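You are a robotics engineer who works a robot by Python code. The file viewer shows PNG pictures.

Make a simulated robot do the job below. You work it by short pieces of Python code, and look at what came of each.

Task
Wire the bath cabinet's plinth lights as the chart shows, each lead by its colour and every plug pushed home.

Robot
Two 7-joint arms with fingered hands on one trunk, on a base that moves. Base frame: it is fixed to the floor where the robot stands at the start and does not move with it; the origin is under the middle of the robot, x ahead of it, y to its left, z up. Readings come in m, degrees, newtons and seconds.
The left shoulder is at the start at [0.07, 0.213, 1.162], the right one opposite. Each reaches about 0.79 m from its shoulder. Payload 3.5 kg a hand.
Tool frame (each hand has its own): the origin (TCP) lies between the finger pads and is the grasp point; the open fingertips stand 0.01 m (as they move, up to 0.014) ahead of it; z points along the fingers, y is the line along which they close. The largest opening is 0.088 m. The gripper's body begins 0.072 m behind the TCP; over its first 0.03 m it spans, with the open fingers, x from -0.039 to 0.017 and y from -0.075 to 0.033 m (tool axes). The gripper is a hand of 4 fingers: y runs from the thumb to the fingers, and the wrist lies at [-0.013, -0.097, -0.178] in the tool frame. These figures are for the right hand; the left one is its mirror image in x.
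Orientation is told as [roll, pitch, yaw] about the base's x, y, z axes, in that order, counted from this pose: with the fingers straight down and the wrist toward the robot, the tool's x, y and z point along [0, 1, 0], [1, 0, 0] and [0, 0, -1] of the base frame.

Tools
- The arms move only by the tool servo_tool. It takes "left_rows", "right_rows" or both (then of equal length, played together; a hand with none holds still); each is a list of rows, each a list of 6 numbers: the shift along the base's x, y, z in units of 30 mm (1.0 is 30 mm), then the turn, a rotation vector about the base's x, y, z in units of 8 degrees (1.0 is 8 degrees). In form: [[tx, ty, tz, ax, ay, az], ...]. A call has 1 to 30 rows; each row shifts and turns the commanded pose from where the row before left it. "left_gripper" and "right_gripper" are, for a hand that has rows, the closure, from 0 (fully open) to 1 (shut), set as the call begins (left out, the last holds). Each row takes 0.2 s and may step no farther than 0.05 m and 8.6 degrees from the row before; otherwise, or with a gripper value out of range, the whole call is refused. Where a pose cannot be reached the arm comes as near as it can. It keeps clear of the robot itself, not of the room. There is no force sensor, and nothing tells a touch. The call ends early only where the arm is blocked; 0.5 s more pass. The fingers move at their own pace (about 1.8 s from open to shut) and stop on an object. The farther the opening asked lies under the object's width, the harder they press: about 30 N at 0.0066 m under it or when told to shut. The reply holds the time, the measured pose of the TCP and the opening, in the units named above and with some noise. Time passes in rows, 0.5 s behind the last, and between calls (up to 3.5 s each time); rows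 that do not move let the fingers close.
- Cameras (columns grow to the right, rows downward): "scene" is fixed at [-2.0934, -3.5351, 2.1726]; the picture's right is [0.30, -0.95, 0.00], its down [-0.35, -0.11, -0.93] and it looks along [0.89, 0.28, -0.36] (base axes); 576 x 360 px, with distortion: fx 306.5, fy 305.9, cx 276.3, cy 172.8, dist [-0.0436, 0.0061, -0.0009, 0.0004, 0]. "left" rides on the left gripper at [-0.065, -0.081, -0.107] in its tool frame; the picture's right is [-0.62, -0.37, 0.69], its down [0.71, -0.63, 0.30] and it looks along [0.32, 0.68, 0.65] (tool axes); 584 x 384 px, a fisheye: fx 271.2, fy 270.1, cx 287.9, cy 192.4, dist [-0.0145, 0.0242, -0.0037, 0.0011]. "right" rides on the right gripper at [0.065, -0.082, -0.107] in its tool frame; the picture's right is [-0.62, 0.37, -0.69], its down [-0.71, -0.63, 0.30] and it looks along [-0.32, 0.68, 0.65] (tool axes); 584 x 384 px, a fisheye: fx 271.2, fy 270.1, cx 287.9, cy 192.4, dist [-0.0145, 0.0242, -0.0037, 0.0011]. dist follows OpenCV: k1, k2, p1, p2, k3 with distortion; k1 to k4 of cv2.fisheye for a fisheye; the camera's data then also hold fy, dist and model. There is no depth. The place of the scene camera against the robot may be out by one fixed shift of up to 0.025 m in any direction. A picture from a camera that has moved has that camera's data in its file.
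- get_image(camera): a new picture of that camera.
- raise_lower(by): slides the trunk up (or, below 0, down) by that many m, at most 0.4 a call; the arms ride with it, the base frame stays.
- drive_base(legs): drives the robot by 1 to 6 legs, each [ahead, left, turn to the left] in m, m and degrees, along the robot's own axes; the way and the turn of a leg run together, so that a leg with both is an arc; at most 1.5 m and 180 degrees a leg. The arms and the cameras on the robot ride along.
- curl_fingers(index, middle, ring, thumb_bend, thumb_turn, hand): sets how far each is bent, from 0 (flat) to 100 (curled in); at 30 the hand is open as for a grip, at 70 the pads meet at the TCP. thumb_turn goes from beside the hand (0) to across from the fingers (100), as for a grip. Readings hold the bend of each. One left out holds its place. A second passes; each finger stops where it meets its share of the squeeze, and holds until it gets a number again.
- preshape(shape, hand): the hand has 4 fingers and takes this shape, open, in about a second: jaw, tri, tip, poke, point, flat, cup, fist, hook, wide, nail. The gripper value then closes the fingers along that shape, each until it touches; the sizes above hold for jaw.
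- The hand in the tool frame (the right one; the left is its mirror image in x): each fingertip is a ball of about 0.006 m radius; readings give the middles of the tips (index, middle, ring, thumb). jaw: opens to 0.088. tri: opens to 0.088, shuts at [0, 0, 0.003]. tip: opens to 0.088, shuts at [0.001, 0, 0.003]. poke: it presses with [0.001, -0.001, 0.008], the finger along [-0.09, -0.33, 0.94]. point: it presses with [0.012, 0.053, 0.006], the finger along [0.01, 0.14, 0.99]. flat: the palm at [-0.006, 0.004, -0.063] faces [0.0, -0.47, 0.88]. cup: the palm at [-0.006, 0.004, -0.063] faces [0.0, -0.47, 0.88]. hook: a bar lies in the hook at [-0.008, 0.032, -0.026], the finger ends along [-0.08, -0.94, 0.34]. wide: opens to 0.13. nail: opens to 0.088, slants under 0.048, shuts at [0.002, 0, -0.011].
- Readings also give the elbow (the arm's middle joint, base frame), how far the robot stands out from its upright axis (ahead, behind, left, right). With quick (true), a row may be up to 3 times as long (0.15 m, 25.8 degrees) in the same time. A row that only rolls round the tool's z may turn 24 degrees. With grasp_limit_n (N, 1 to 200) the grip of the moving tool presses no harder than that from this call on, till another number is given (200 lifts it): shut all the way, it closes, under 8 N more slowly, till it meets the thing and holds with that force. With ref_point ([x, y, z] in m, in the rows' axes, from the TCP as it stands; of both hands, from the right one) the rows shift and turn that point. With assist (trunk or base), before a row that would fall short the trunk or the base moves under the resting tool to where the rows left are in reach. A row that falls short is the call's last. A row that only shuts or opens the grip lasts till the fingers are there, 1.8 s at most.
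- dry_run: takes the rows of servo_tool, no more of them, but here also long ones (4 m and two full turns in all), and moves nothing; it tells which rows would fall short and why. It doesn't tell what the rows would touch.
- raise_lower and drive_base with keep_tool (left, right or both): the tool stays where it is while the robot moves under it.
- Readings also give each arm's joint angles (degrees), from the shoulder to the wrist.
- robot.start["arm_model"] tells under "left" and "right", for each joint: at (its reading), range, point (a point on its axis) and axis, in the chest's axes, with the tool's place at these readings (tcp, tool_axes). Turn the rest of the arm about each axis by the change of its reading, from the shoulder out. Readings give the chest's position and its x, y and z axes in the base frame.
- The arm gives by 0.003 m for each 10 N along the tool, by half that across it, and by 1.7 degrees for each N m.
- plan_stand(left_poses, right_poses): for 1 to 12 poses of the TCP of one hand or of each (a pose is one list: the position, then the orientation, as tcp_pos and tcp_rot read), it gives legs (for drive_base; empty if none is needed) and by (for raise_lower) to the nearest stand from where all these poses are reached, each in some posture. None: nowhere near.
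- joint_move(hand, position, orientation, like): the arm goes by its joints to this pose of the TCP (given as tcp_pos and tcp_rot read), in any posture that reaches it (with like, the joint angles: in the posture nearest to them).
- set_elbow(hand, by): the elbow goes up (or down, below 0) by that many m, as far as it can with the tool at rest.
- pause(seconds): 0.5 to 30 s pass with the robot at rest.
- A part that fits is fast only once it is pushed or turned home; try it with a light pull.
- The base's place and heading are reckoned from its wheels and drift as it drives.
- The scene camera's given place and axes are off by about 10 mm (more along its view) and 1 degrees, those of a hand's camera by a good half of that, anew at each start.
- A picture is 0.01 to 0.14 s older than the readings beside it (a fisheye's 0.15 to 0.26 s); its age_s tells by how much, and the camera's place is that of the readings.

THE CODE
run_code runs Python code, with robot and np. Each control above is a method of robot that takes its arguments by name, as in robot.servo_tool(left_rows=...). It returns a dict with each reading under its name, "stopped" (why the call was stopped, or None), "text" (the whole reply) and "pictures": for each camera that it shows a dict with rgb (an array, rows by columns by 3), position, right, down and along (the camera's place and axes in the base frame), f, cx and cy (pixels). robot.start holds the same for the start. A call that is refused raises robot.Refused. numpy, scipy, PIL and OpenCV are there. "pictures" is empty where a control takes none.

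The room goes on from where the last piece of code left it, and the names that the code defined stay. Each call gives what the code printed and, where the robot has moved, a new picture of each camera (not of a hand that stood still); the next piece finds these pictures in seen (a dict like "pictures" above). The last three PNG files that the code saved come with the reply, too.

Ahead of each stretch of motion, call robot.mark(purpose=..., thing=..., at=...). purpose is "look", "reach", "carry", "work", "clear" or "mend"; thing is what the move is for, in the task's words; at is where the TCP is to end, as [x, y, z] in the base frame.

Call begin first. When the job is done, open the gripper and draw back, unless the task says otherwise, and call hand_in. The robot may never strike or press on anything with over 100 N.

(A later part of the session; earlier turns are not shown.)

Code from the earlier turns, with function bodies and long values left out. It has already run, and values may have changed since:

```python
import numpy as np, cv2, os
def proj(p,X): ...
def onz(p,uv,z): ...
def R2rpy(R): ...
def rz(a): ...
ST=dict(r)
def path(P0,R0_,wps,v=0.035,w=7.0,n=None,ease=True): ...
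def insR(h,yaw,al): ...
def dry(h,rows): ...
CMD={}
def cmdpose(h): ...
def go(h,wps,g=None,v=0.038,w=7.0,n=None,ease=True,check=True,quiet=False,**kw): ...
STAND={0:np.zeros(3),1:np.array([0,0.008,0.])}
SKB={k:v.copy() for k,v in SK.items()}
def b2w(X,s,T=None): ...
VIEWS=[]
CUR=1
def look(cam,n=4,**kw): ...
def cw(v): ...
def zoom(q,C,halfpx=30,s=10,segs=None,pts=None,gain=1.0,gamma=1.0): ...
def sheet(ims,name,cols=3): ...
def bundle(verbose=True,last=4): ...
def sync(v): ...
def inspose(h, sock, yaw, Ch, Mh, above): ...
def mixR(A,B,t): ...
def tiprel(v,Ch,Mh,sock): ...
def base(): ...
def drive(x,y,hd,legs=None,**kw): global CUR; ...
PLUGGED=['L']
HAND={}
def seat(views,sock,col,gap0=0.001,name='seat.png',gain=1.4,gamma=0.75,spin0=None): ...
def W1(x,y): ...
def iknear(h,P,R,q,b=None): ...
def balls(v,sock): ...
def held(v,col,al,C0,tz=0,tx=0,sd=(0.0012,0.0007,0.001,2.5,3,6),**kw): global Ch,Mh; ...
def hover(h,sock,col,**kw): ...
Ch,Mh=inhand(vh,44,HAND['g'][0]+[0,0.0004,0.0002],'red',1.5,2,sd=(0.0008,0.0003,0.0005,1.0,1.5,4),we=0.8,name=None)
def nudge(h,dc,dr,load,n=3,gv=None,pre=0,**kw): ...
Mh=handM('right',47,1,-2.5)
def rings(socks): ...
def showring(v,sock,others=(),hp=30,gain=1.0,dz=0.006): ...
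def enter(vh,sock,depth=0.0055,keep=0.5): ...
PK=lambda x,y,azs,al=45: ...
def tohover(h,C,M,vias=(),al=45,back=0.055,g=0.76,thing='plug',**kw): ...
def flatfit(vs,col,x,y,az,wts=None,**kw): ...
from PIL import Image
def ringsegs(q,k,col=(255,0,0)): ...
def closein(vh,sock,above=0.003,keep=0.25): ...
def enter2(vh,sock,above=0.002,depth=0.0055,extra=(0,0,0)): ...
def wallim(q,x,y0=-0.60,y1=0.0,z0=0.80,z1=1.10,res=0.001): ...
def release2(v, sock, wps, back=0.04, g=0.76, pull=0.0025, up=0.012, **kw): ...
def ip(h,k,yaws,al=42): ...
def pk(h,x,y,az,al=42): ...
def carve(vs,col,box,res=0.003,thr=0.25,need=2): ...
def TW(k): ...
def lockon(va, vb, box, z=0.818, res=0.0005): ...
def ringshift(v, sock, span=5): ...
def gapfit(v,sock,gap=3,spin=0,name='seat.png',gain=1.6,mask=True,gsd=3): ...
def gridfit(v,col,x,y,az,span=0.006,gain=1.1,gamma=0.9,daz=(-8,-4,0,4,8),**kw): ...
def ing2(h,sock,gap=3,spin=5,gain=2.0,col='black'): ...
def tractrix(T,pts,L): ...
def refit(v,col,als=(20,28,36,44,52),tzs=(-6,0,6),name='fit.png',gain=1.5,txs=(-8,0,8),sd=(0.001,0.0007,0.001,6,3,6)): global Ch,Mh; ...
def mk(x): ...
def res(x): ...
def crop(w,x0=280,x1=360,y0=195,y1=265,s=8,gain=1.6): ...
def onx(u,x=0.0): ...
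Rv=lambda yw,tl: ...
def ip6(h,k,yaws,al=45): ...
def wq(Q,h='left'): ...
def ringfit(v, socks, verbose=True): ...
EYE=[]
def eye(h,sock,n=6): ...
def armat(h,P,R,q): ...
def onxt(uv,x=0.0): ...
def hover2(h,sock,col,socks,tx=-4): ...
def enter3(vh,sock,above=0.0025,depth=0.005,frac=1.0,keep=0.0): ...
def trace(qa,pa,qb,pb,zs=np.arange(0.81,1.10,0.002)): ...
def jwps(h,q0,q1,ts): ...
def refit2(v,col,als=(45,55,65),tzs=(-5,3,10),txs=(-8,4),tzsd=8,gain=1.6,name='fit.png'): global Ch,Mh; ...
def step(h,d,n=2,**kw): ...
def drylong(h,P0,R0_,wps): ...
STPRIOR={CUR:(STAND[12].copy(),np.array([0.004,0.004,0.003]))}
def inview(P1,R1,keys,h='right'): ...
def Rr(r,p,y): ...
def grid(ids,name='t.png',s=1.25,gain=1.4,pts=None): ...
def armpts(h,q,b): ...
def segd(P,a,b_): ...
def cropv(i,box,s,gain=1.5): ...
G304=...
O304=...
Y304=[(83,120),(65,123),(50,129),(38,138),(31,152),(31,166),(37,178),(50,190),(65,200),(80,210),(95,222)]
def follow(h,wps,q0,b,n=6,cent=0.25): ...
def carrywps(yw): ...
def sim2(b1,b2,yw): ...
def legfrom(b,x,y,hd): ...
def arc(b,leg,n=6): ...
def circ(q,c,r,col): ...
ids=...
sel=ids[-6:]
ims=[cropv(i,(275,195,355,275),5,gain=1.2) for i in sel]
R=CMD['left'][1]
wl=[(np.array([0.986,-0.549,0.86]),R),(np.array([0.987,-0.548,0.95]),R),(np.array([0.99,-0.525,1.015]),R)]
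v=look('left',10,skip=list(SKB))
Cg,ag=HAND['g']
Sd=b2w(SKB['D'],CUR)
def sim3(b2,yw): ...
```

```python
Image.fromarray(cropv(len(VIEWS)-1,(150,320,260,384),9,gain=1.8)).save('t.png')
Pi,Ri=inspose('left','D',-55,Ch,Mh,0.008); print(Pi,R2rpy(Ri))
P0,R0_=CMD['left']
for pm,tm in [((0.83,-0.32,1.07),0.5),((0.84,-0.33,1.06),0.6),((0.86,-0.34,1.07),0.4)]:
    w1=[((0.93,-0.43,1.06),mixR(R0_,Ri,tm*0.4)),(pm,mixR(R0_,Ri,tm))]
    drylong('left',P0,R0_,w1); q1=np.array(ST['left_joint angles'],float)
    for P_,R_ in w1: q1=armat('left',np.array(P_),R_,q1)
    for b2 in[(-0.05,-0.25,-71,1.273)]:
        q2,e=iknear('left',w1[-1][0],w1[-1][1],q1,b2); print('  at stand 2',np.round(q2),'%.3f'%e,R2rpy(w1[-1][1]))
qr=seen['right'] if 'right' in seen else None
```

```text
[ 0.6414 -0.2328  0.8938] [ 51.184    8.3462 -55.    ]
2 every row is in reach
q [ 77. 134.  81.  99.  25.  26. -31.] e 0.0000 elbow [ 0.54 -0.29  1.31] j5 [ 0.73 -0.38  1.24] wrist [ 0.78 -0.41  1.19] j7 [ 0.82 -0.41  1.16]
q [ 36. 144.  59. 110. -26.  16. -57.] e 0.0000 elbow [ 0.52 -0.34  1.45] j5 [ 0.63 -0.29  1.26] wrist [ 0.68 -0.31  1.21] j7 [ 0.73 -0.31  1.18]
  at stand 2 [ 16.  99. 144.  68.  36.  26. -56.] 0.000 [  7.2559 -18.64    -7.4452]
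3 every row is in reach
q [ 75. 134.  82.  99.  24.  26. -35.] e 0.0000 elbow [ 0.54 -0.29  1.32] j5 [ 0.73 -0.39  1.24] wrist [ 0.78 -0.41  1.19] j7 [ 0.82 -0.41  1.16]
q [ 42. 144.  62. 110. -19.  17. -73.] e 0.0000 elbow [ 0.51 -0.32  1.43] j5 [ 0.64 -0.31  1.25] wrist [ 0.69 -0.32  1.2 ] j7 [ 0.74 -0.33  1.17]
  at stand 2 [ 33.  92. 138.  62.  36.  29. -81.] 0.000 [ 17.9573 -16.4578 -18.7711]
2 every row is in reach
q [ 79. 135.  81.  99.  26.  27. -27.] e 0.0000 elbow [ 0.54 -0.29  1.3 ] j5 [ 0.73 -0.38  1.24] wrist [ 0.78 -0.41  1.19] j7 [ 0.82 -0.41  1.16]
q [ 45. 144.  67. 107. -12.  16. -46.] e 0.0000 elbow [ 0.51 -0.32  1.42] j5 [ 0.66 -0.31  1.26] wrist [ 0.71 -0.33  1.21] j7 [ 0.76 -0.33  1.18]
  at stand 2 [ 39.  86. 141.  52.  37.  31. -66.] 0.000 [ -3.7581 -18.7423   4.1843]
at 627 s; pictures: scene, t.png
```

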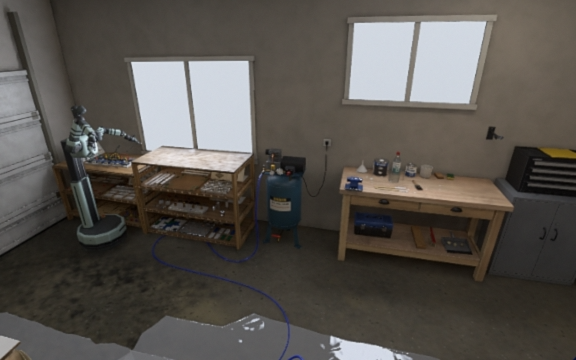

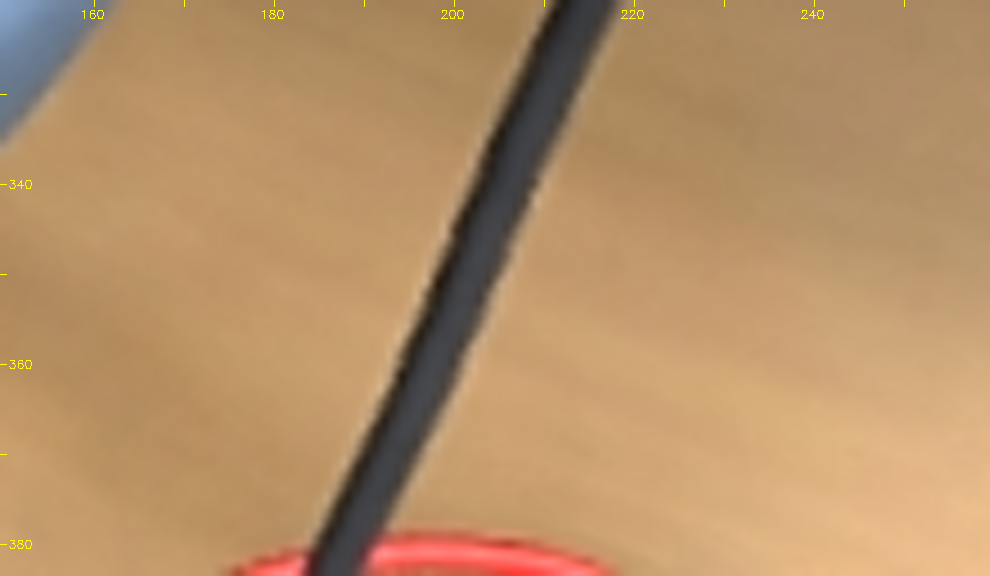

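```python
w1=[((0.95,-0.50,1.06),mixR(R0_,Ri,0.2)),((0.92,-0.48,1.075),mixR(R0_,Ri,0.45))]
drylong('left',P0,R0_,w1); q1=np.array(ST['left_joint angles'],float)
for P_,R_ in w1: q1=armat('left',np.array(P_),R_,q1)
for b2 in[(-0.05,-0.27,-71,1.273),(-0.05,-0.22,-71,1.273),(-0.07,-0.27,-71,1.273)]:
    b1=[*base(),1.273]; P2=np.array(w1[-1][0])+[b2[0]-b1[0],b2[1]-b1[1],0]; R2=w1[-1][1]
    pts=[(P2,0),(Sd+[0.0,0.0,0.17],0.55),(Sd+[-0.06,-0.015,0.11],1),(Sd+[-0.06,-0.015,0.045],1),(Sd+[0,0,0.036],1),(Sd+[0,0,0.015],1)]
    out,em=follow('left',[(np.array(p),mixR(R2,Ri,t)) for p,t in pts],q1,b2,n=4,cent=0.1)
    print(b2,'P2',np.round(P2,2),'emax %.3f'%em,[int(o[2]) for o in out],'end',np.round(out[-1][0]),'elbow',np.round(armpts('left',out[-1][0],b2)[3],2))
```

```text
2 every row is in reach
q [ 78. 124.  86.  97.  33.  34. -25.] e 0.0000 elbow [ 0.58 -0.32  1.3 ] j5 [ 0.76 -0.45  1.24] wrist [ 0.8  -0.48  1.19] j7 [ 0.84 -0.48  1.16]
q [ 67. 130.  91. 105.  29.  31. -52.] e 0.0000 elbow [ 0.56 -0.31  1.34] j5 [ 0.73 -0.44  1.27] wrist [ 0.77 -0.47  1.21] j7 [ 0.82 -0.47  1.18]
(-0.05, -0.27, -71, 1.273) P2 [ 0.72 -0.21  1.08] emax 0.000 [18, 14, 24, 37, 41] end [  41.   99.   65.  103.  -19.   52. -117.] elbow [ 0.45 -0.15  1.28]
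(-0.05, -0.22, -71, 1.273) P2 [ 0.72 -0.16  1.08] emax 0.000 [22, 15, 24, 37, 40] end [  33.   96.   82.  103.   -6.   56. -112.] elbow [ 0.46 -0.11  1.27]
(-0.07, -0.27, -71, 1.273) P2 [ 0.7  -0.21  1.08] emax 0.000 [20, 18, 28, 41, 45] end [  40.   99.   68.   99.  -15.   48. -114.] elbow [ 0.43 -0.15  1.28]
at 627 s; pictures: scene
```

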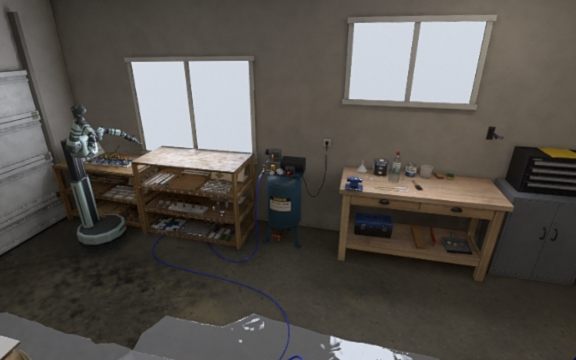

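```python
r=go('left',w1,v=0.026,w=7)
if r is not None and not r['stopped']:
    r=drive(-0.06,-0.27,base()[2])
    print(ST['left_width'],ST['left_elbow'],CUR)
```

```text
left 10 rows; stopped None pos [ 0.9189 -0.4809  1.0716] err mm [-1.1 -0.9 -3.4] rot err [ 0.1  0.4 -0.1] w 0.0034 q [66.9, 130.6, 90.1, 105.9, 28.9, 31.0, -52.2] chest z 1.2732
stopped None
left_tcp_pos [0.7078, -0.2095, 1.0718]
left_tcp_rot [2.1, -18.9, -1.5]
right_tcp_pos [-0.3773, -0.8115, 1.2497]
right_tcp_rot [-49.9, 8.1, -95.3]
robot x, y, heading [-0.0529, -0.2764, -70.8]
chest position [-0.0494, -0.2772, 1.2727]
0.0035 [0.35, -0.0436, 1.3368] 15
at 632 s; pictures: scene, right, left
```

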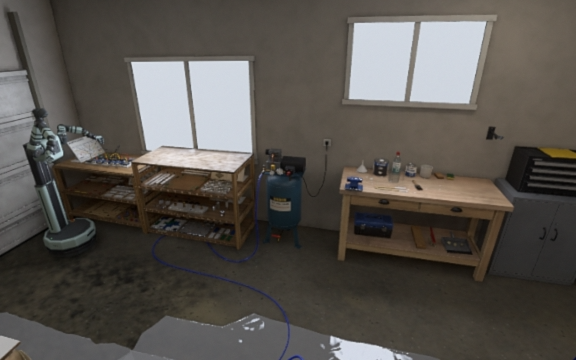

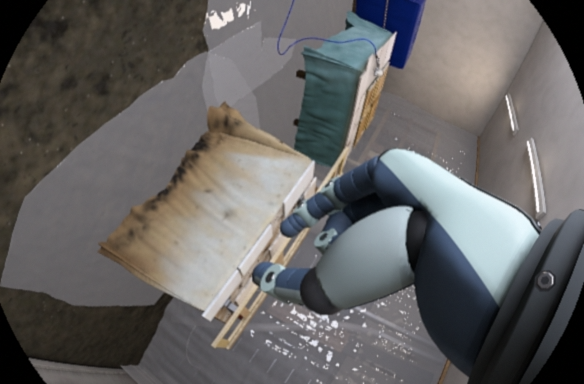

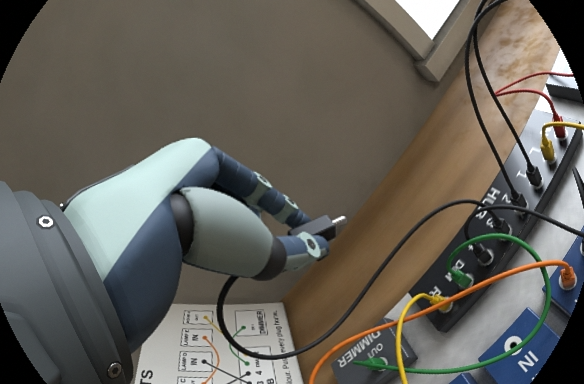

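```python
v=look('left',10,skip=list(SKB)); q=cw(v)
d=onz(q,(513.5,345),0.858)-b2w(SKB['D'],CUR); print(d); STAND[CUR][:2]+=d[:2]
def overlay(v,name='t.png',box=(300,0,584,384),s=3.2,gain=1.3):
    q=cw(v); x0,y0,x1,y1=box
    im=np.clip(cv2.resize(v['rgb'][y0:y1,x0:x1],None,fx=s,fy=s,interpolation=cv2.INTER_CUBIC)*gain,0,255).astype(np.uint8).copy()
    for a_,b_,c_ in rings(list(SKB)):
        u=(proj(q,np.array([a_,b_]))-[x0,y0]+.5)*s
        if np.abs(u).max()<3000: cv2.line(im,tuple(int(x) for x in u[0]),tuple(int(x) for x in u[1]),(255,0,255),1)
    Image.fromarray(im).save(name)
overlay(v); print(STAND[CUR], b2w(SKB['D'],CUR)); vM=v
```

```text
left 0 []
[-0.0039 -0.0034 -0.0001]
[-0.0159  0.0296  0.0436] [ 0.6379 -0.2352  0.8581]
at 633 s; pictures: t.png
```

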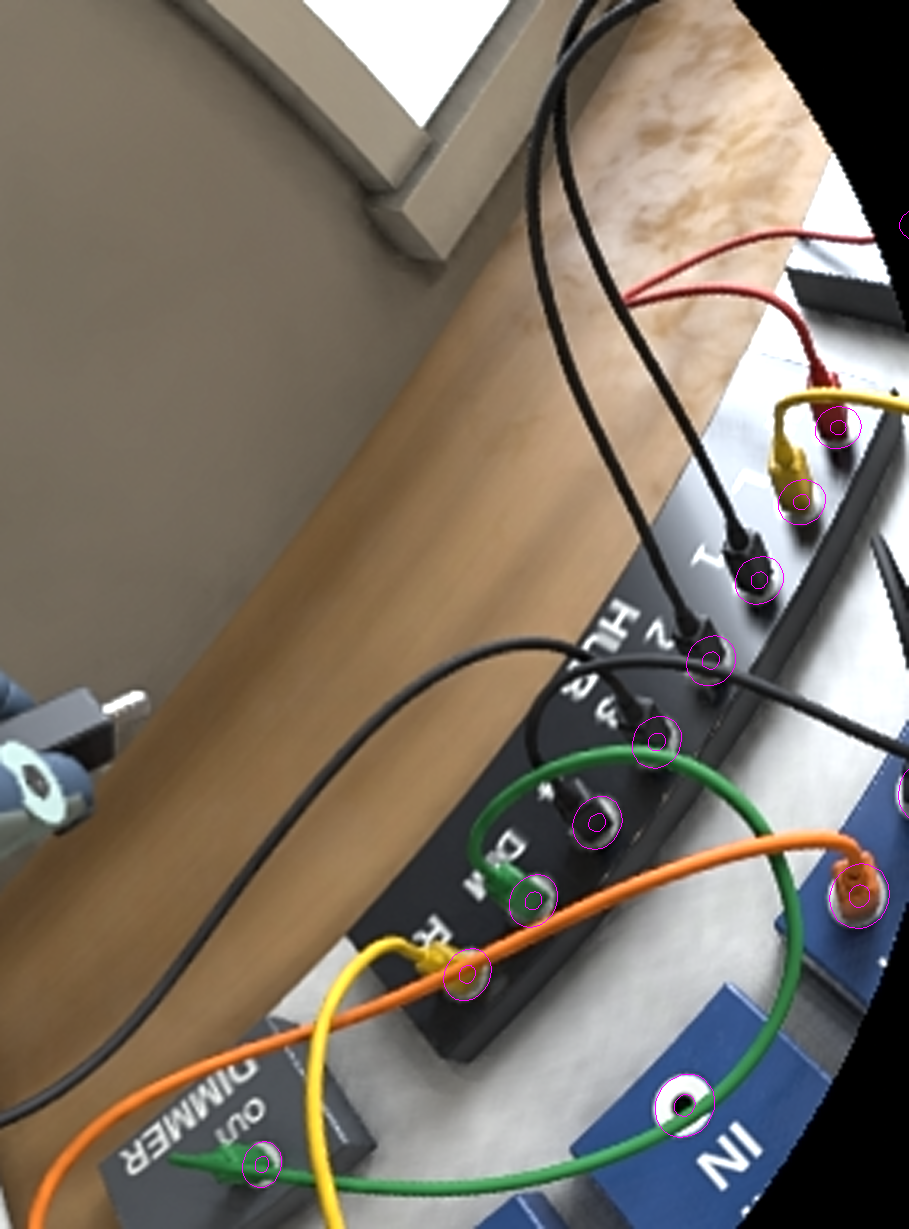

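```python
STPRIOR[CUR]=(STAND[CUR].copy(),np.array([0.003,0.003,0.003]))
f_=lambda L:[(300+x/3.2-0.5,y/3.2-0.5) for x,y in L]
Gm=f_([(300,1177),(400,1189),(500,1184),(600,1162),(690,1120),(760,1052),(792,980),(792,900),(765,828),(710,777),(640,752),(560,765),(490,810)])
Om=f_([(45,1200),(110,1115),(220,1060),(330,1022),(460,968),(600,900),(720,857),(820,838)])
Ym=f_([(400,943),(345,975),(318,1050),(315,1130),(335,1225)])
qa,qb=cw(vM),cw(VIEWS[304]); print(qa['position'])
print('green'); Gx=trace(qa,Gm,qb,G304,zs=np.arange(0.88,1.0,0.001))
print('orange'); Ox=trace(qa,Om,qb,O304,zs=np.arange(0.88,1.05,0.001))
print('yellow'); Yx=trace(qa,Ym,qb,Y304,zs=np.arange(0.88,1.02,0.001))
Cg,ag=HAND['g']; held(vM,'black',ag[0],Cg,ag[1],ag[2],sd=(0.001,0.0006,0.0008,2.5,3,3))
```

```text
[ 0.5958 -0.2713  1.1461]
green
(393.25, 367.3125) [ 0.67  -0.151  0.934] 0.3
(424.5, 371.0625) [ 0.651 -0.176  0.934] 0.4
(455.75, 369.5) [ 0.639 -0.198  0.929] 0.3
(487.0, 362.625) [ 0.63  -0.22   0.924] 0.2
(515.125, 349.5) [ 0.625 -0.242  0.922] 0.1
(537.0, 328.25) [ 0.627 -0.264  0.921] 0.1
(547.0, 305.75) [ 0.633 -0.279  0.928] 0.1
(547.0, 280.75) [ 0.647 -0.29   0.927] 0.1
(538.5625, 258.25) [ 0.663 -0.297  0.929] 0.2
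(521.375, 242.3125) [ 0.681 -0.296  0.936] 0.4
(499.5, 234.5) [ 0.7   -0.288  0.936] 0.3
(474.5, 238.5625) [ 0.717 -0.271  0.932] 0.3
(452.625, 252.625) [ 0.731 -0.248  0.919] 1.3
orange
(313.5625, 374.5) [ 0.68  -0.11   0.988] 0.2
(333.875, 347.9375) [ 0.706 -0.118  0.964] 0.3
(368.25, 330.75) [ 0.702 -0.157  0.961] 0.3
(402.625, 318.875) [ 0.696 -0.186  0.951] 0.1
(443.25, 302.0) [ 0.687 -0.221  0.946] 0.1
(487.0, 280.75) [ 0.676 -0.257  0.944] 0.1
(524.5, 267.3125) [ 0.664 -0.284  0.939] 0.1
(555.75, 261.375) [ 0.653 -0.305  0.922] 0.1
yellow
(424.5, 294.1875) [ 0.721 -0.202  0.914] 0.2
(407.3125, 304.1875) [ 0.709 -0.193  0.943] 0.6
(398.875, 327.625) [ 0.688 -0.183  0.958] 0.5
(397.9375, 352.625) [ 0.668 -0.176  0.963] 0.3
(404.1875, 382.3125) [ 0.645 -0.169  0.959] 0.2
in hand: d(mm) [-1.  -0.1 -0.8] alpha,tz,tx [41.4  4.6 -4.5] tip [-0.019   0.0019  0.0188]
pinch on the plug: along -1.9, side 0.1, up -0.4 mm
at 633 s; pictures: fit.png
```

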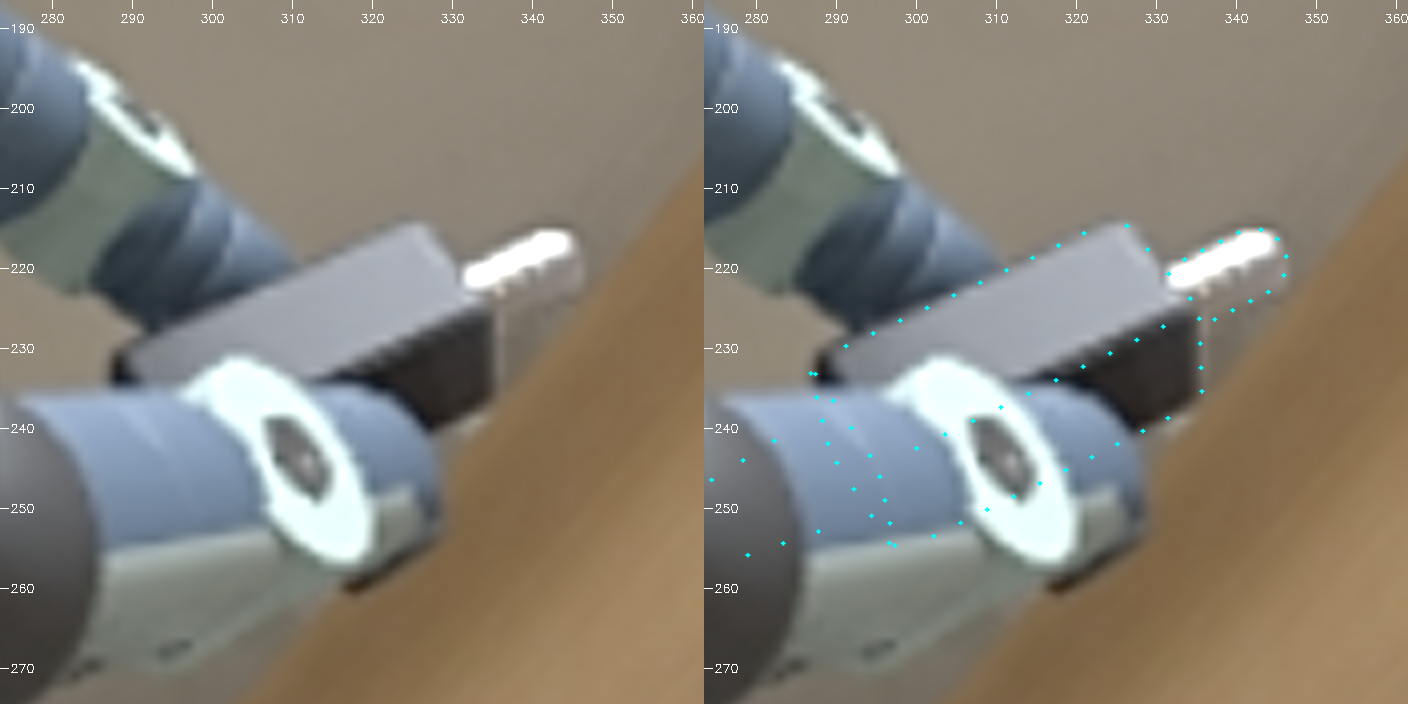

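```python
Sd=b2w(SKB['D'],CUR); Ph,Rh=inspose('left','D',-56,Ch,Mh,0.008); print(Ph,R2rpy(Rh))
P0,R0_=cmdpose('left')
wps=[(Sd+[0.0,0.0,0.185],mixR(R0_,Rh,0.5)),(Sd+[-0.058,-0.014,0.125],mixR(R0_,Rh,0.95)),(Sd+[-0.062,-0.016,0.052],Rh),(Ph+[-0.025,-0.006,0.006],Rh),(Ph+[0,0,0.004],Rh),(Ph,Rh)]
drylong('left',P0,R0_,wps+[(Ph-[0,0,0.025],Rh)])
rows=path(P0,R0_,wps,0.024,7); print(len(rows)); print(dry('left',rows))
q1=np.array(ST['left_joint angles'],float)
for P_,R_ in wps: q1=armat('left',np.array(P_),R_,q1)
```

```text
[ 0.6368 -0.2363  0.8929] [ 48.6263   4.6365 -56.    ]
7 every row is in reach
17
every row is in reach
q [ 58. 132.  86. 124.  17.  43. -81.] e 0.0000 elbow [ 0.35 -0.05  1.36] j5 [ 0.47 -0.19  1.24] wrist [ 0.49 -0.23  1.18] j7 [ 0.53 -0.23  1.15]
q [  50.  123.   69.  131.  -17.   55. -126.] e 0.0000 elbow [ 0.39 -0.08  1.35] j5 [ 0.42 -0.19  1.16] wrist [ 0.43 -0.25  1.12] j7 [ 0.47 -0.25  1.09]
q [  47.  105.   55.  120.  -41.   57. -136.] e 0.0000 elbow [ 0.43 -0.13  1.3 ] j5 [ 0.41 -0.19  1.08] wrist [ 0.42 -0.25  1.04] j7 [ 0.47 -0.26  1.01]
q [  49.  105.   57.  112.  -30.   52. -126.] e 0.0000 elbow [ 0.43 -0.12  1.3 ] j5 [ 0.45 -0.19  1.08] wrist [ 0.46 -0.24  1.03] j7 [ 0.5  -0.25  1.  ]
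q [  50.  105.   58.  107.  -24.   47. -122.] e 0.0000 elbow [ 0.43 -0.12  1.3 ] j5 [ 0.47 -0.19  1.08] wrist [ 0.48 -0.23  1.03] j7 [ 0.53 -0.24  1.  ]
q [  50.  104.   57.  106.  -25.   48. -122.] e 0.0000 elbow [ 0.43 -0.13  1.29] j5 [ 0.47 -0.19  1.08] wrist [ 0.48 -0.23  1.03] j7 [ 0.53 -0.24  1.  ]
at 633 s; pictures: scene
```

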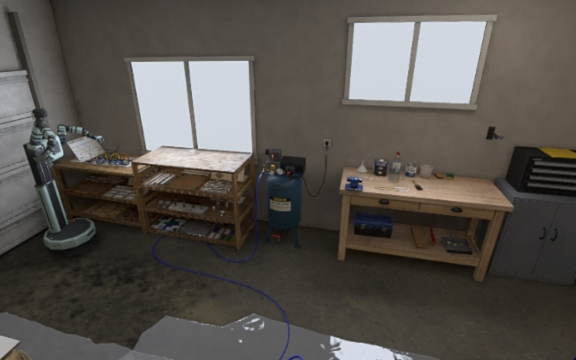

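```python
robot.mark(purpose='carry',thing='black plug to LAMP D IN',at=list(map(float,Ph)))
r=go('left',wps,v=0.022,w=6.5); print(ST['left_elbow'])
```

```text
left 19 rows; stopped None pos [ 0.6362 -0.233   0.8927] err mm [-0.6  3.3 -0.2] rot err [-0.3  0.1  0.2] w 0.0035 q [57.4, 106.2, 51.1, 106.4, -25.3, 46.2, -124.4] chest z 1.2731
[0.4281, -0.1178, 1.2921]
at 637 s; pictures: scene, left
```

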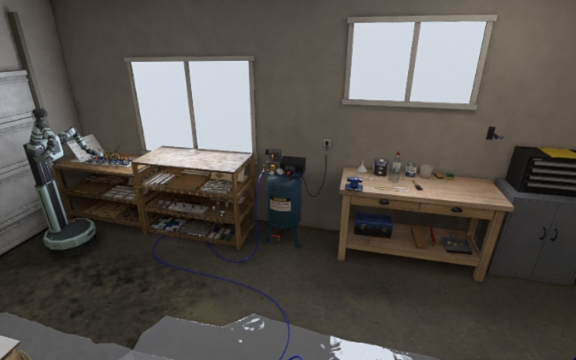

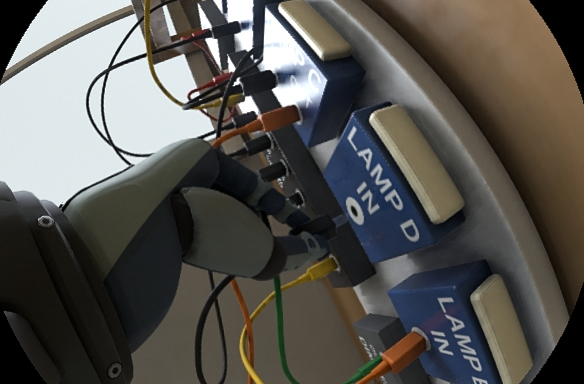

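```python
vh=hover2('left','D','black',['D'],tx=-4)
```

```text
left 1 ['D']
('left', [-4.1, 3.7, 0.6], [-0.22, -0.25, 0.22]) ('right', [1.2, -0.2, 3.4], [0.64, -0.57, -0.21]) sd [[0.2, 0.2, 0.3], [0.2, 0.2, 0.2]]
stand 15 [-15.94  30.74   2.5 ] z 0.8581
  left 15 1 rms 0.0 max 0.0 [ 0.  -0.1  0. ] [-0. -0. -0.]
ringfit [-0.3 -0.1  0.2] [ 0.   -0.01 -0.  ] camera at [ 0.491  -0.2366  0.926 ]
in hand: d(mm) [ 0.2  0.2 -0. ] alpha,tz,tx [41.7  5.6 -2.5] tip [-0.0191  0.0024  0.0191]
pinch on the plug: along -2.2, side 0.0, up -0.4 mm
tip - socket (mm) [-1.2  0.8  7.2] axis [ 0.013 -0.014 -1.   ]
uhz: index [ 9.3 -1.3 30.5] thumb [-11.1   1.1  31.7] mid [-0.9 -0.1 31.1] | tool [ 0.1 11.2  4.5] [-1.8 -9.3  3. ] | hand-cmd xyz [-1.6  2.4 -0.5]
at 637 s; pictures: fit.png, t.png
```

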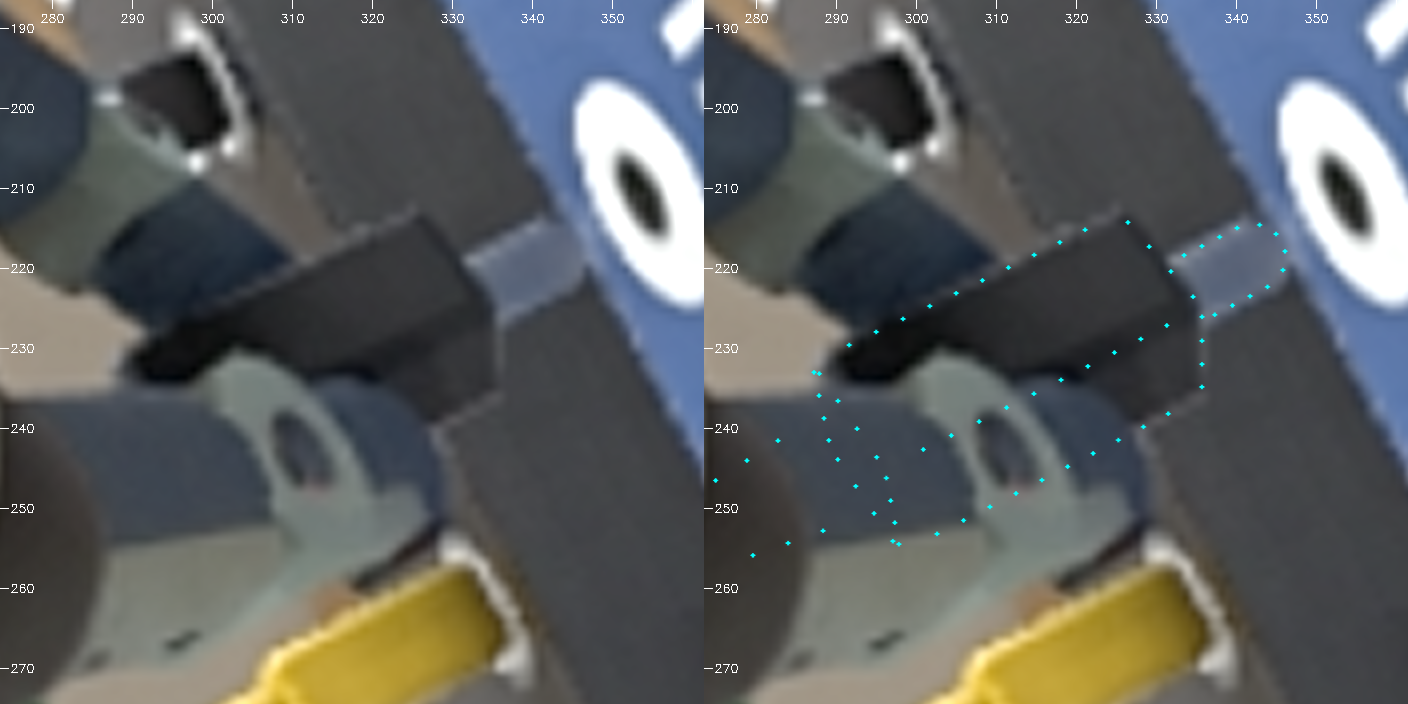

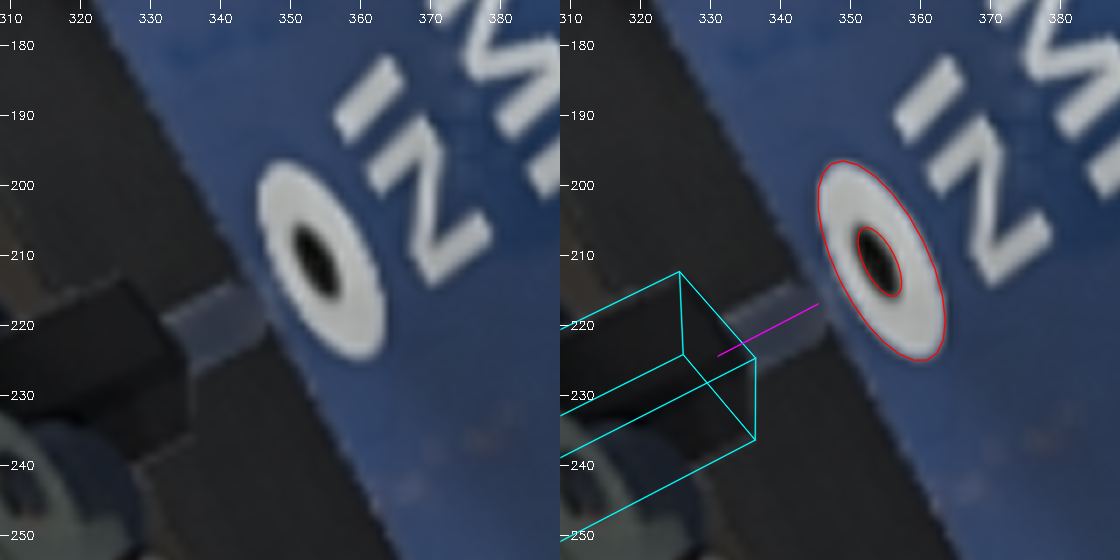

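```python
vD0=vh
r=step('left',(0.8,-0.4,-5.0),n=2)
```

```text
left 2 rows; stopped None pos [ 0.6387 -0.2353  0.8883] err [1.1 1.4 0.4] w 0.0035 q [57.6, 105.2, 50.6, 105.3, -25.2, 46.1, -123.5] chest z 1.2731
at 638 s; pictures: scene, left
```

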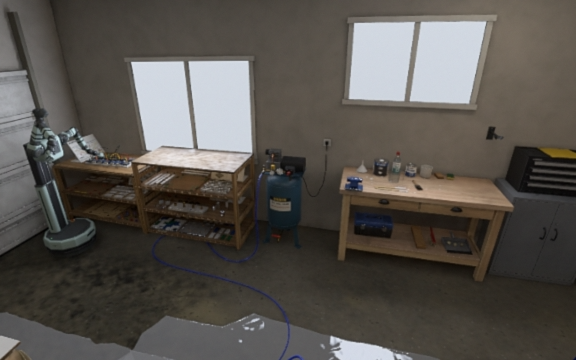

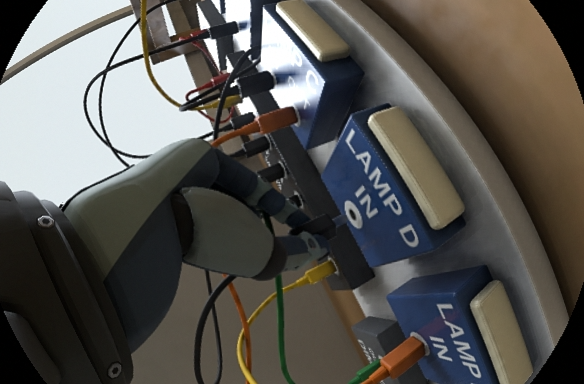

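```python
v=look('left',10,skip=PLUGGED); bundle(last=2); ringfit(v,['D']); tiprel(v,Ch,Mh,'D'); balls(v,'D'); showring(v,'D',hp=30,dz=0.004,gain=1.4); vh=v
ims=[]
for k,c in (('COUT','orange'),('E','orange'),('CIN','black')): ims+=seat([v],k,c,name=None,gain=1.7)[1]
sheet(ims,'seat.png',2)
```

```text
left 1 ['D']
('left', [-4.1, 3.7, 0.6], [-0.22, -0.25, 0.22]) ('right', [1.1, -0.2, 3.4], [0.64, -0.57, -0.21]) sd [[0.2, 0.2, 0.3], [0.2, 0.2, 0.2]]
stand 15 [-17.95  30.37   2.51] z 0.8581
  right 13 1 rms 0.03 max 0.04 [-1.   0.  -0.4] [ 0.02  0.14 -0.04]
  left 15 1 rms 0.0 max 0.0 [ 0.1 -0.   0.2] [-0.   -0.01 -0.  ]
ringfit [-1.1 -0.2  0.9] [-0.   -0.03  0.  ] camera at [ 0.4922 -0.2378  0.9228]
tip - socket (mm) [ 2.  -0.5  3.9] axis [ 0.011 -0.017 -1.   ]
uhz: index [12.2 -3.3 27.2] thumb [-8.3 -0.9 28.4] mid [ 1.9 -2.1 27.8] | tool [ 0.1 11.2  4.5] [-1.8 -9.3  3. ] | hand-cmd xyz [-1.2  1.2  1.2]
COUT gap mm -0.4 lean 1.0 0.1 spin 36
E gap mm 0.1 lean -1.3 0.7 spin 15
CIN gap mm -0.2 lean 1.9 -0.3 spin 65
at 638 s; pictures: t.png, seat.png
```

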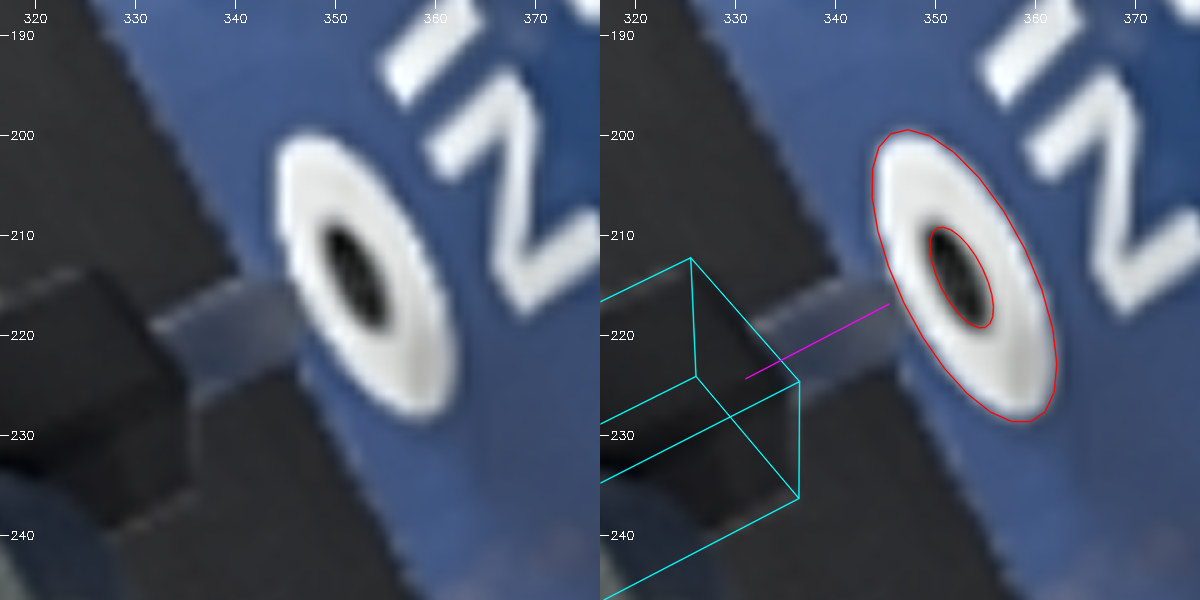

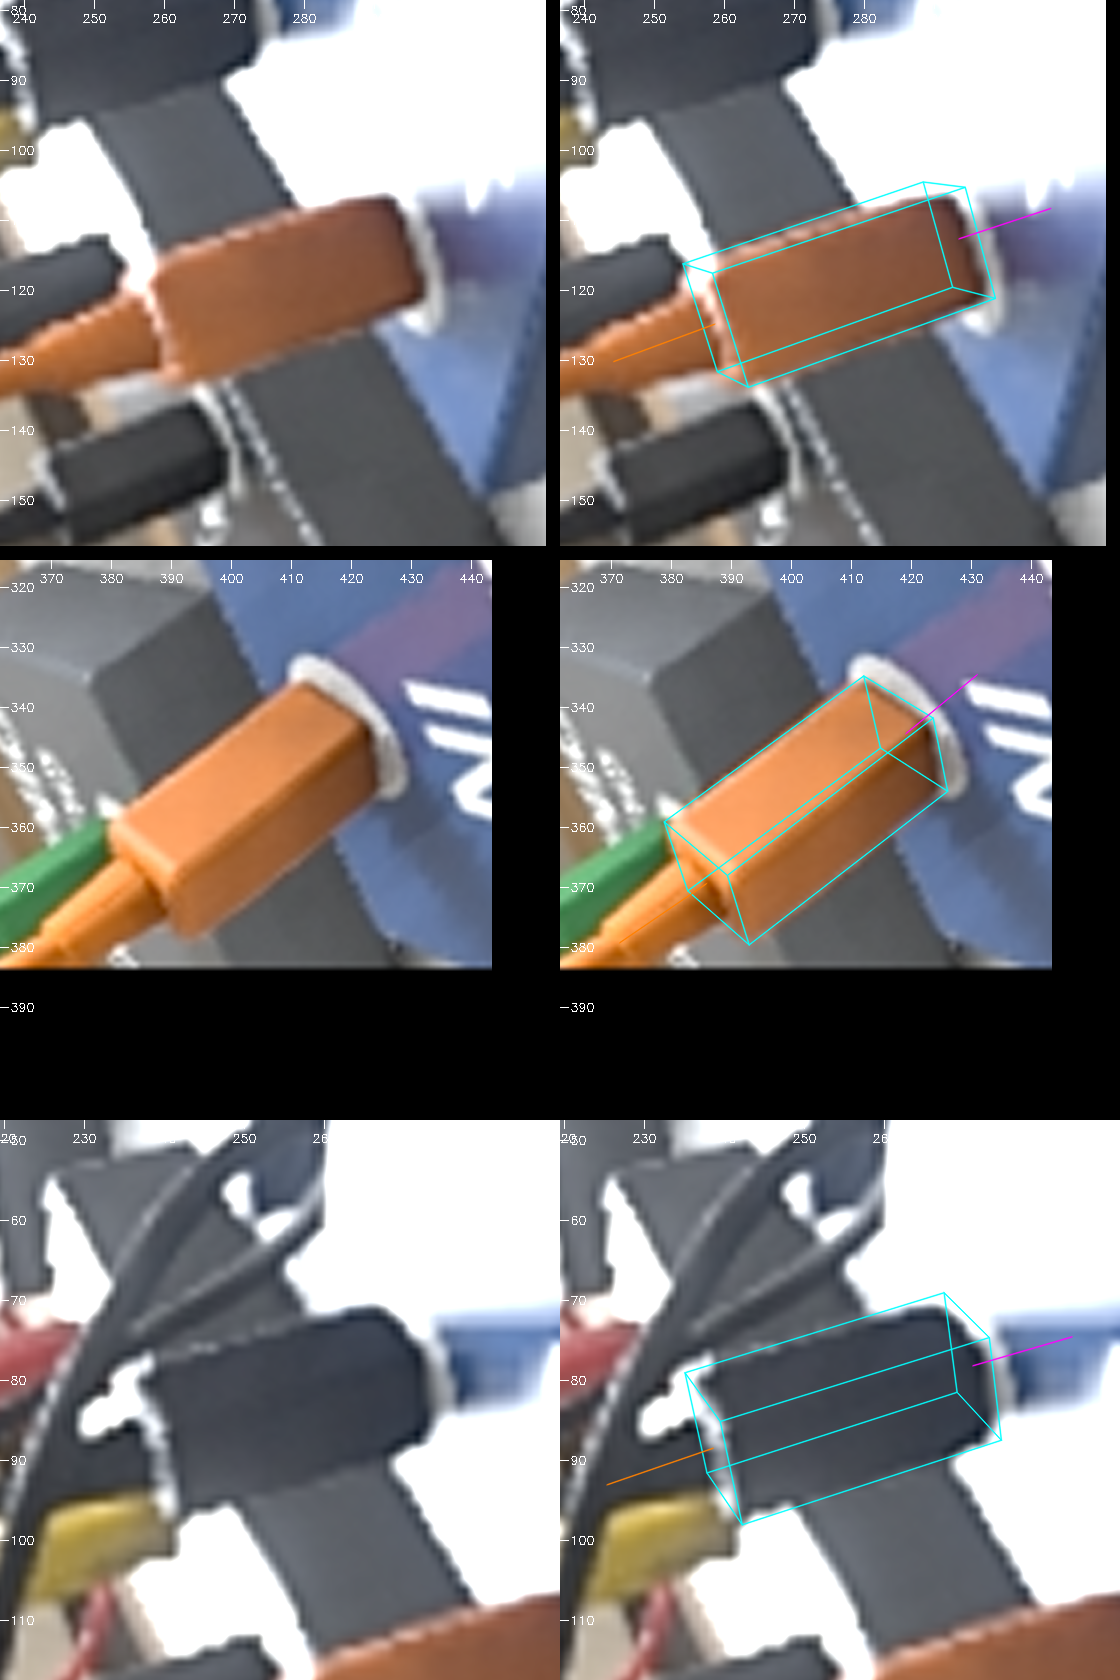

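```python
for w in (vD0,vh):
    ringfit(w,['D','E','COUT','R']); tiprel(w,Ch,Mh,'D')
q=cw(vh); ims=[zoom(q,b2w(SKB[k],CUR),20,12,segs=rings([k]),gain=1.3,gamma=0.9) for k in ('COUT','D','E','R')]
sheet(ims,'t.png',2)
```

```text
ringfit [-3.1 -0.6  0.5] [ 0.05 -0.02 -0.02] camera at [ 0.4883 -0.2371  0.9263]
tip - socket (mm) [-1.9  0.7  7.6] axis [ 0.013 -0.013 -1.   ]
ringfit [-3.1 -0.2  1.6] [ 0.08 -0.08 -0.03] camera at [ 0.4903 -0.2378  0.9236]
tip - socket (mm) [ 0.1 -0.5  4.8] axis [ 0.012 -0.015 -1.   ]
at 638 s; pictures: t.png
```

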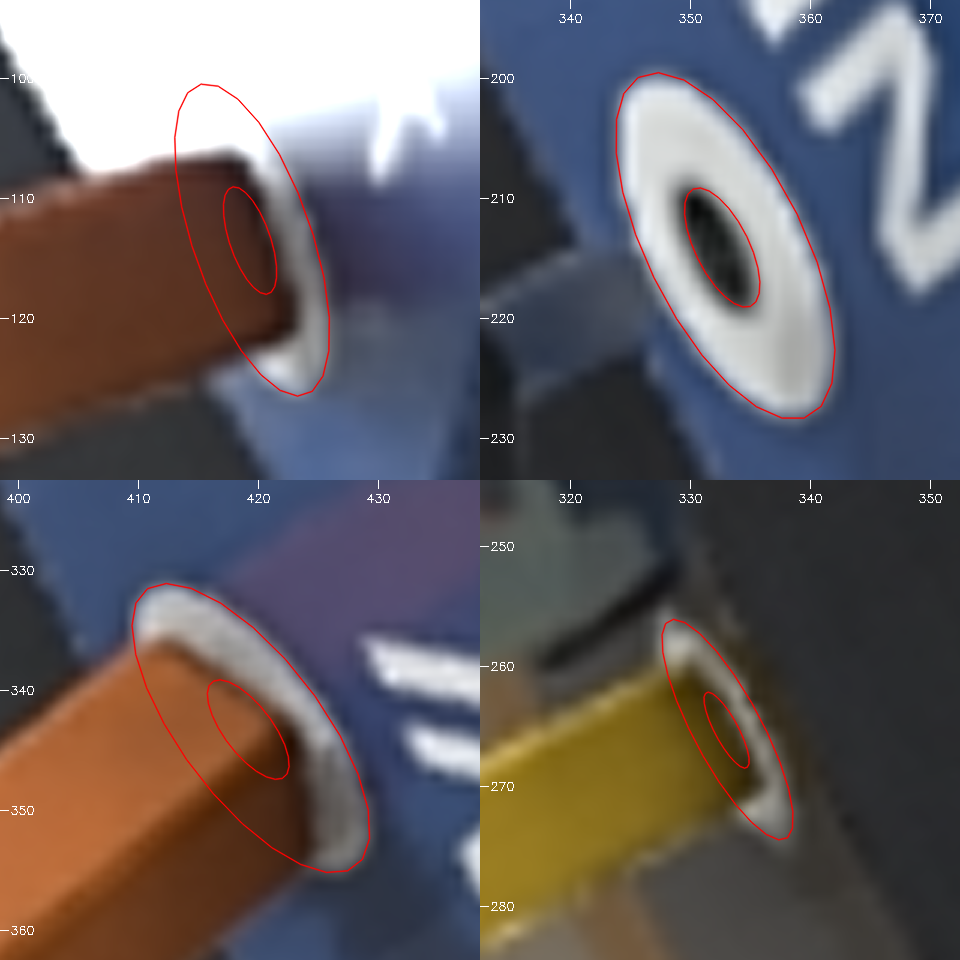

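```python
STAND[CUR][0]+=0.0028; STAND[CUR][1]+=0.0002; STPRIOR[CUR]=(STAND[CUR].copy(),np.array([0.0003,0.0003,0.001]))
robot.mark(purpose='work',thing='black plug into LAMP D IN',at=list(map(float,CMD['left'][0]+[0,0,-0.015])))
r=step('left',(0.0,0.3,-3.6),n=2)
```

```text
left 2 rows; stopped None pos [ 0.6367 -0.2356  0.8851] err [-0.9  0.8  0.8] w 0.0036 q [57.4, 104.2, 49.8, 104.7, -26.1, 46.4, -123.1] chest z 1.2731
at 639 s; pictures: scene, left
```

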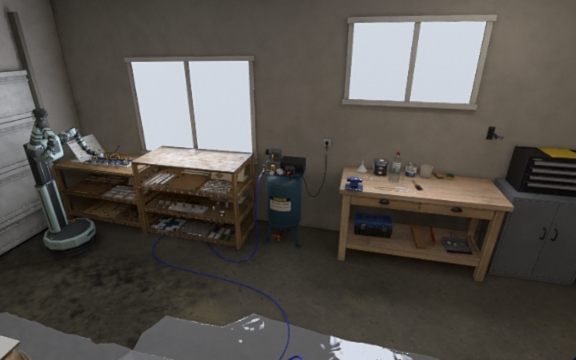

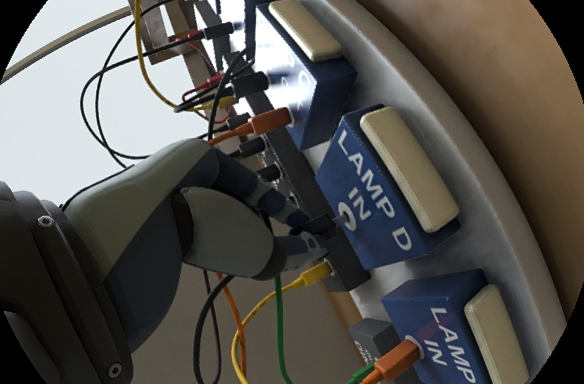

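```python
v=look('left',10,skip=list(SKB)); ringfit(v,['D','E','COUT','R']); tiprel(v,Ch,Mh,'D'); balls(v,'D'); showring(v,'D',hp=25,dz=0.004,gain=1.4); vh=v
```

```text
left 0 []
ringfit [ 0.  -0.2  0.2] [ 0.03 -0.04  0.01] camera at [ 0.4921 -0.2377  0.9181]
tip - socket (mm) [-0.8 -0.3 -0.4] axis [ 0.014 -0.014 -1.   ]
uhz: index [10.4 -1.  22.8] thumb [-9.2 -0.  24.8] mid [ 0.6 -0.5 23.8] | tool [ 0.1 11.2  4.5] [-0.2 -8.5  3.5] | hand-cmd xyz [-1.3  1.2  0.4]
at 639 s; pictures: t.png
```

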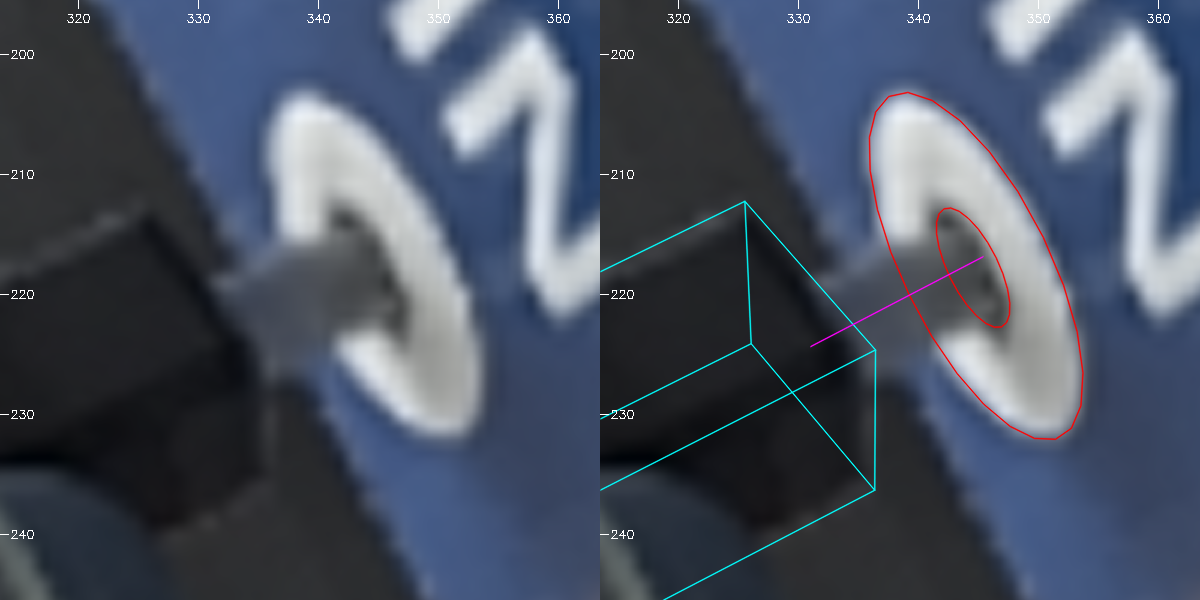

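```python
r=step('left',(0.5,0.2,-4.5),n=3)
```

```text
left 3 rows; stopped None pos [ 0.6384 -0.2368  0.882 ] err [ 0.3 -0.6  2.2] w 0.0035 q [57.5, 103.4, 49.3, 103.8, -26.3, 46.3, -122.4] chest z 1.2724
at 640 s; pictures: scene
```

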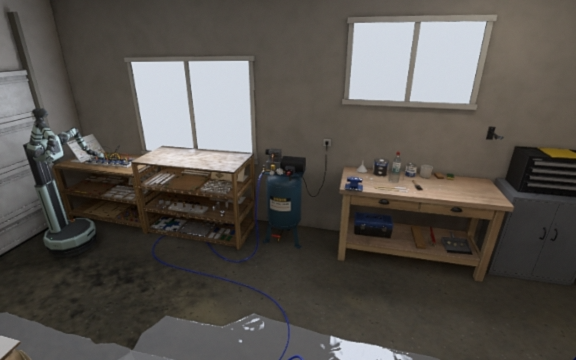

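```python
EYE[:]=['D','E','COUT','R']
v=ing2('left','D',gap=6,spin=0,gain=2.2)
```

```text
left 0 []
ringfit [ 0.5 -0.3  0. ] [ 0.09 -0.09 -0.04] camera at [ 0.4934 -0.2381  0.9138]
uhz: index [ 9.   3.4 12.6] thumb [-6.5 -0.1 22.5] mid [ 1.3  1.6 17.6] | tool [-7.9  9.1  4.7] [ 0.9 -7.1  1.6] | hand-cmd xyz [-0.5  0.5  0.7]
tip - socket (mm) [ 0.5 -0.8 -4.7] axis [ 0.014 -0.014 -1.   ]
hand offset across/along mm 0.8 0.5
ring shift [-0.1 -0. ] score 0.58 | GAP 8.6 lean across 0.2 along 1.5 spin -3
at 642 s; pictures: seat.png
```

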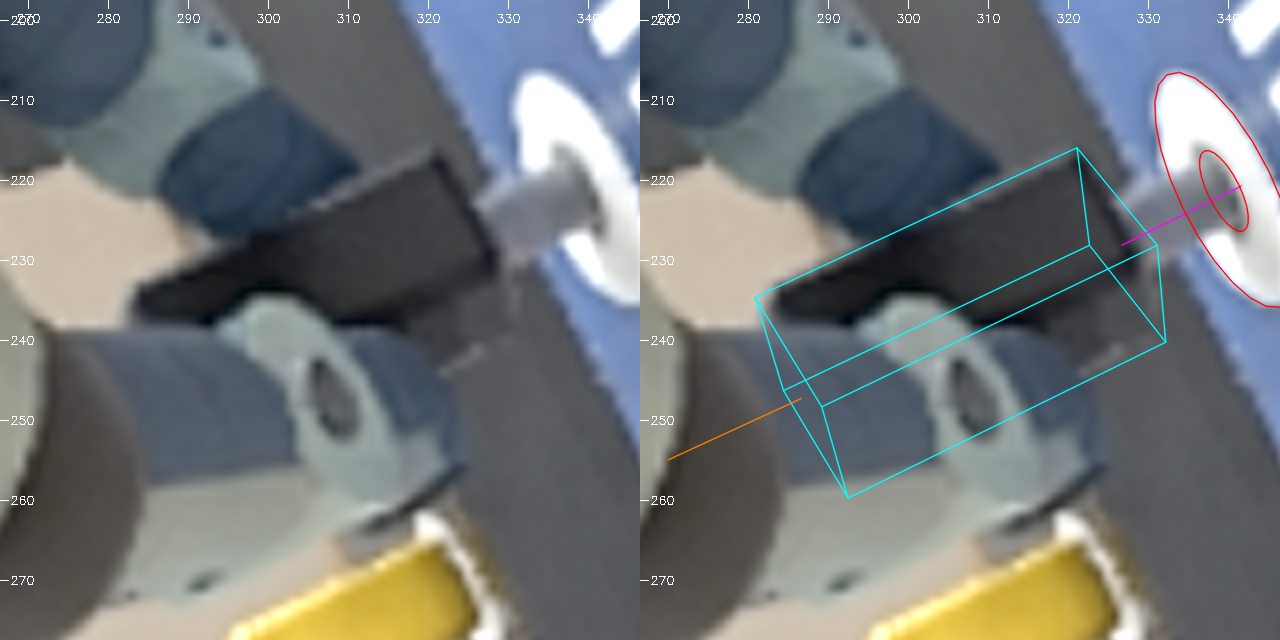

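```python
r=nudge('left',0.0,-0.3,5.5,n=3,pre=2,g=1.0,grasp_limit_n=23)
```

```text
left 5 rows; stopped None pos [ 0.6364 -0.2364  0.8778] err [ 1.4 -0.1  3.5] w 0.0023 q [57.2, 102.1, 48.2, 103.2, -27.7, 47.0, -122.0] chest z 1.2725
at 643 s; pictures: scene, left
```

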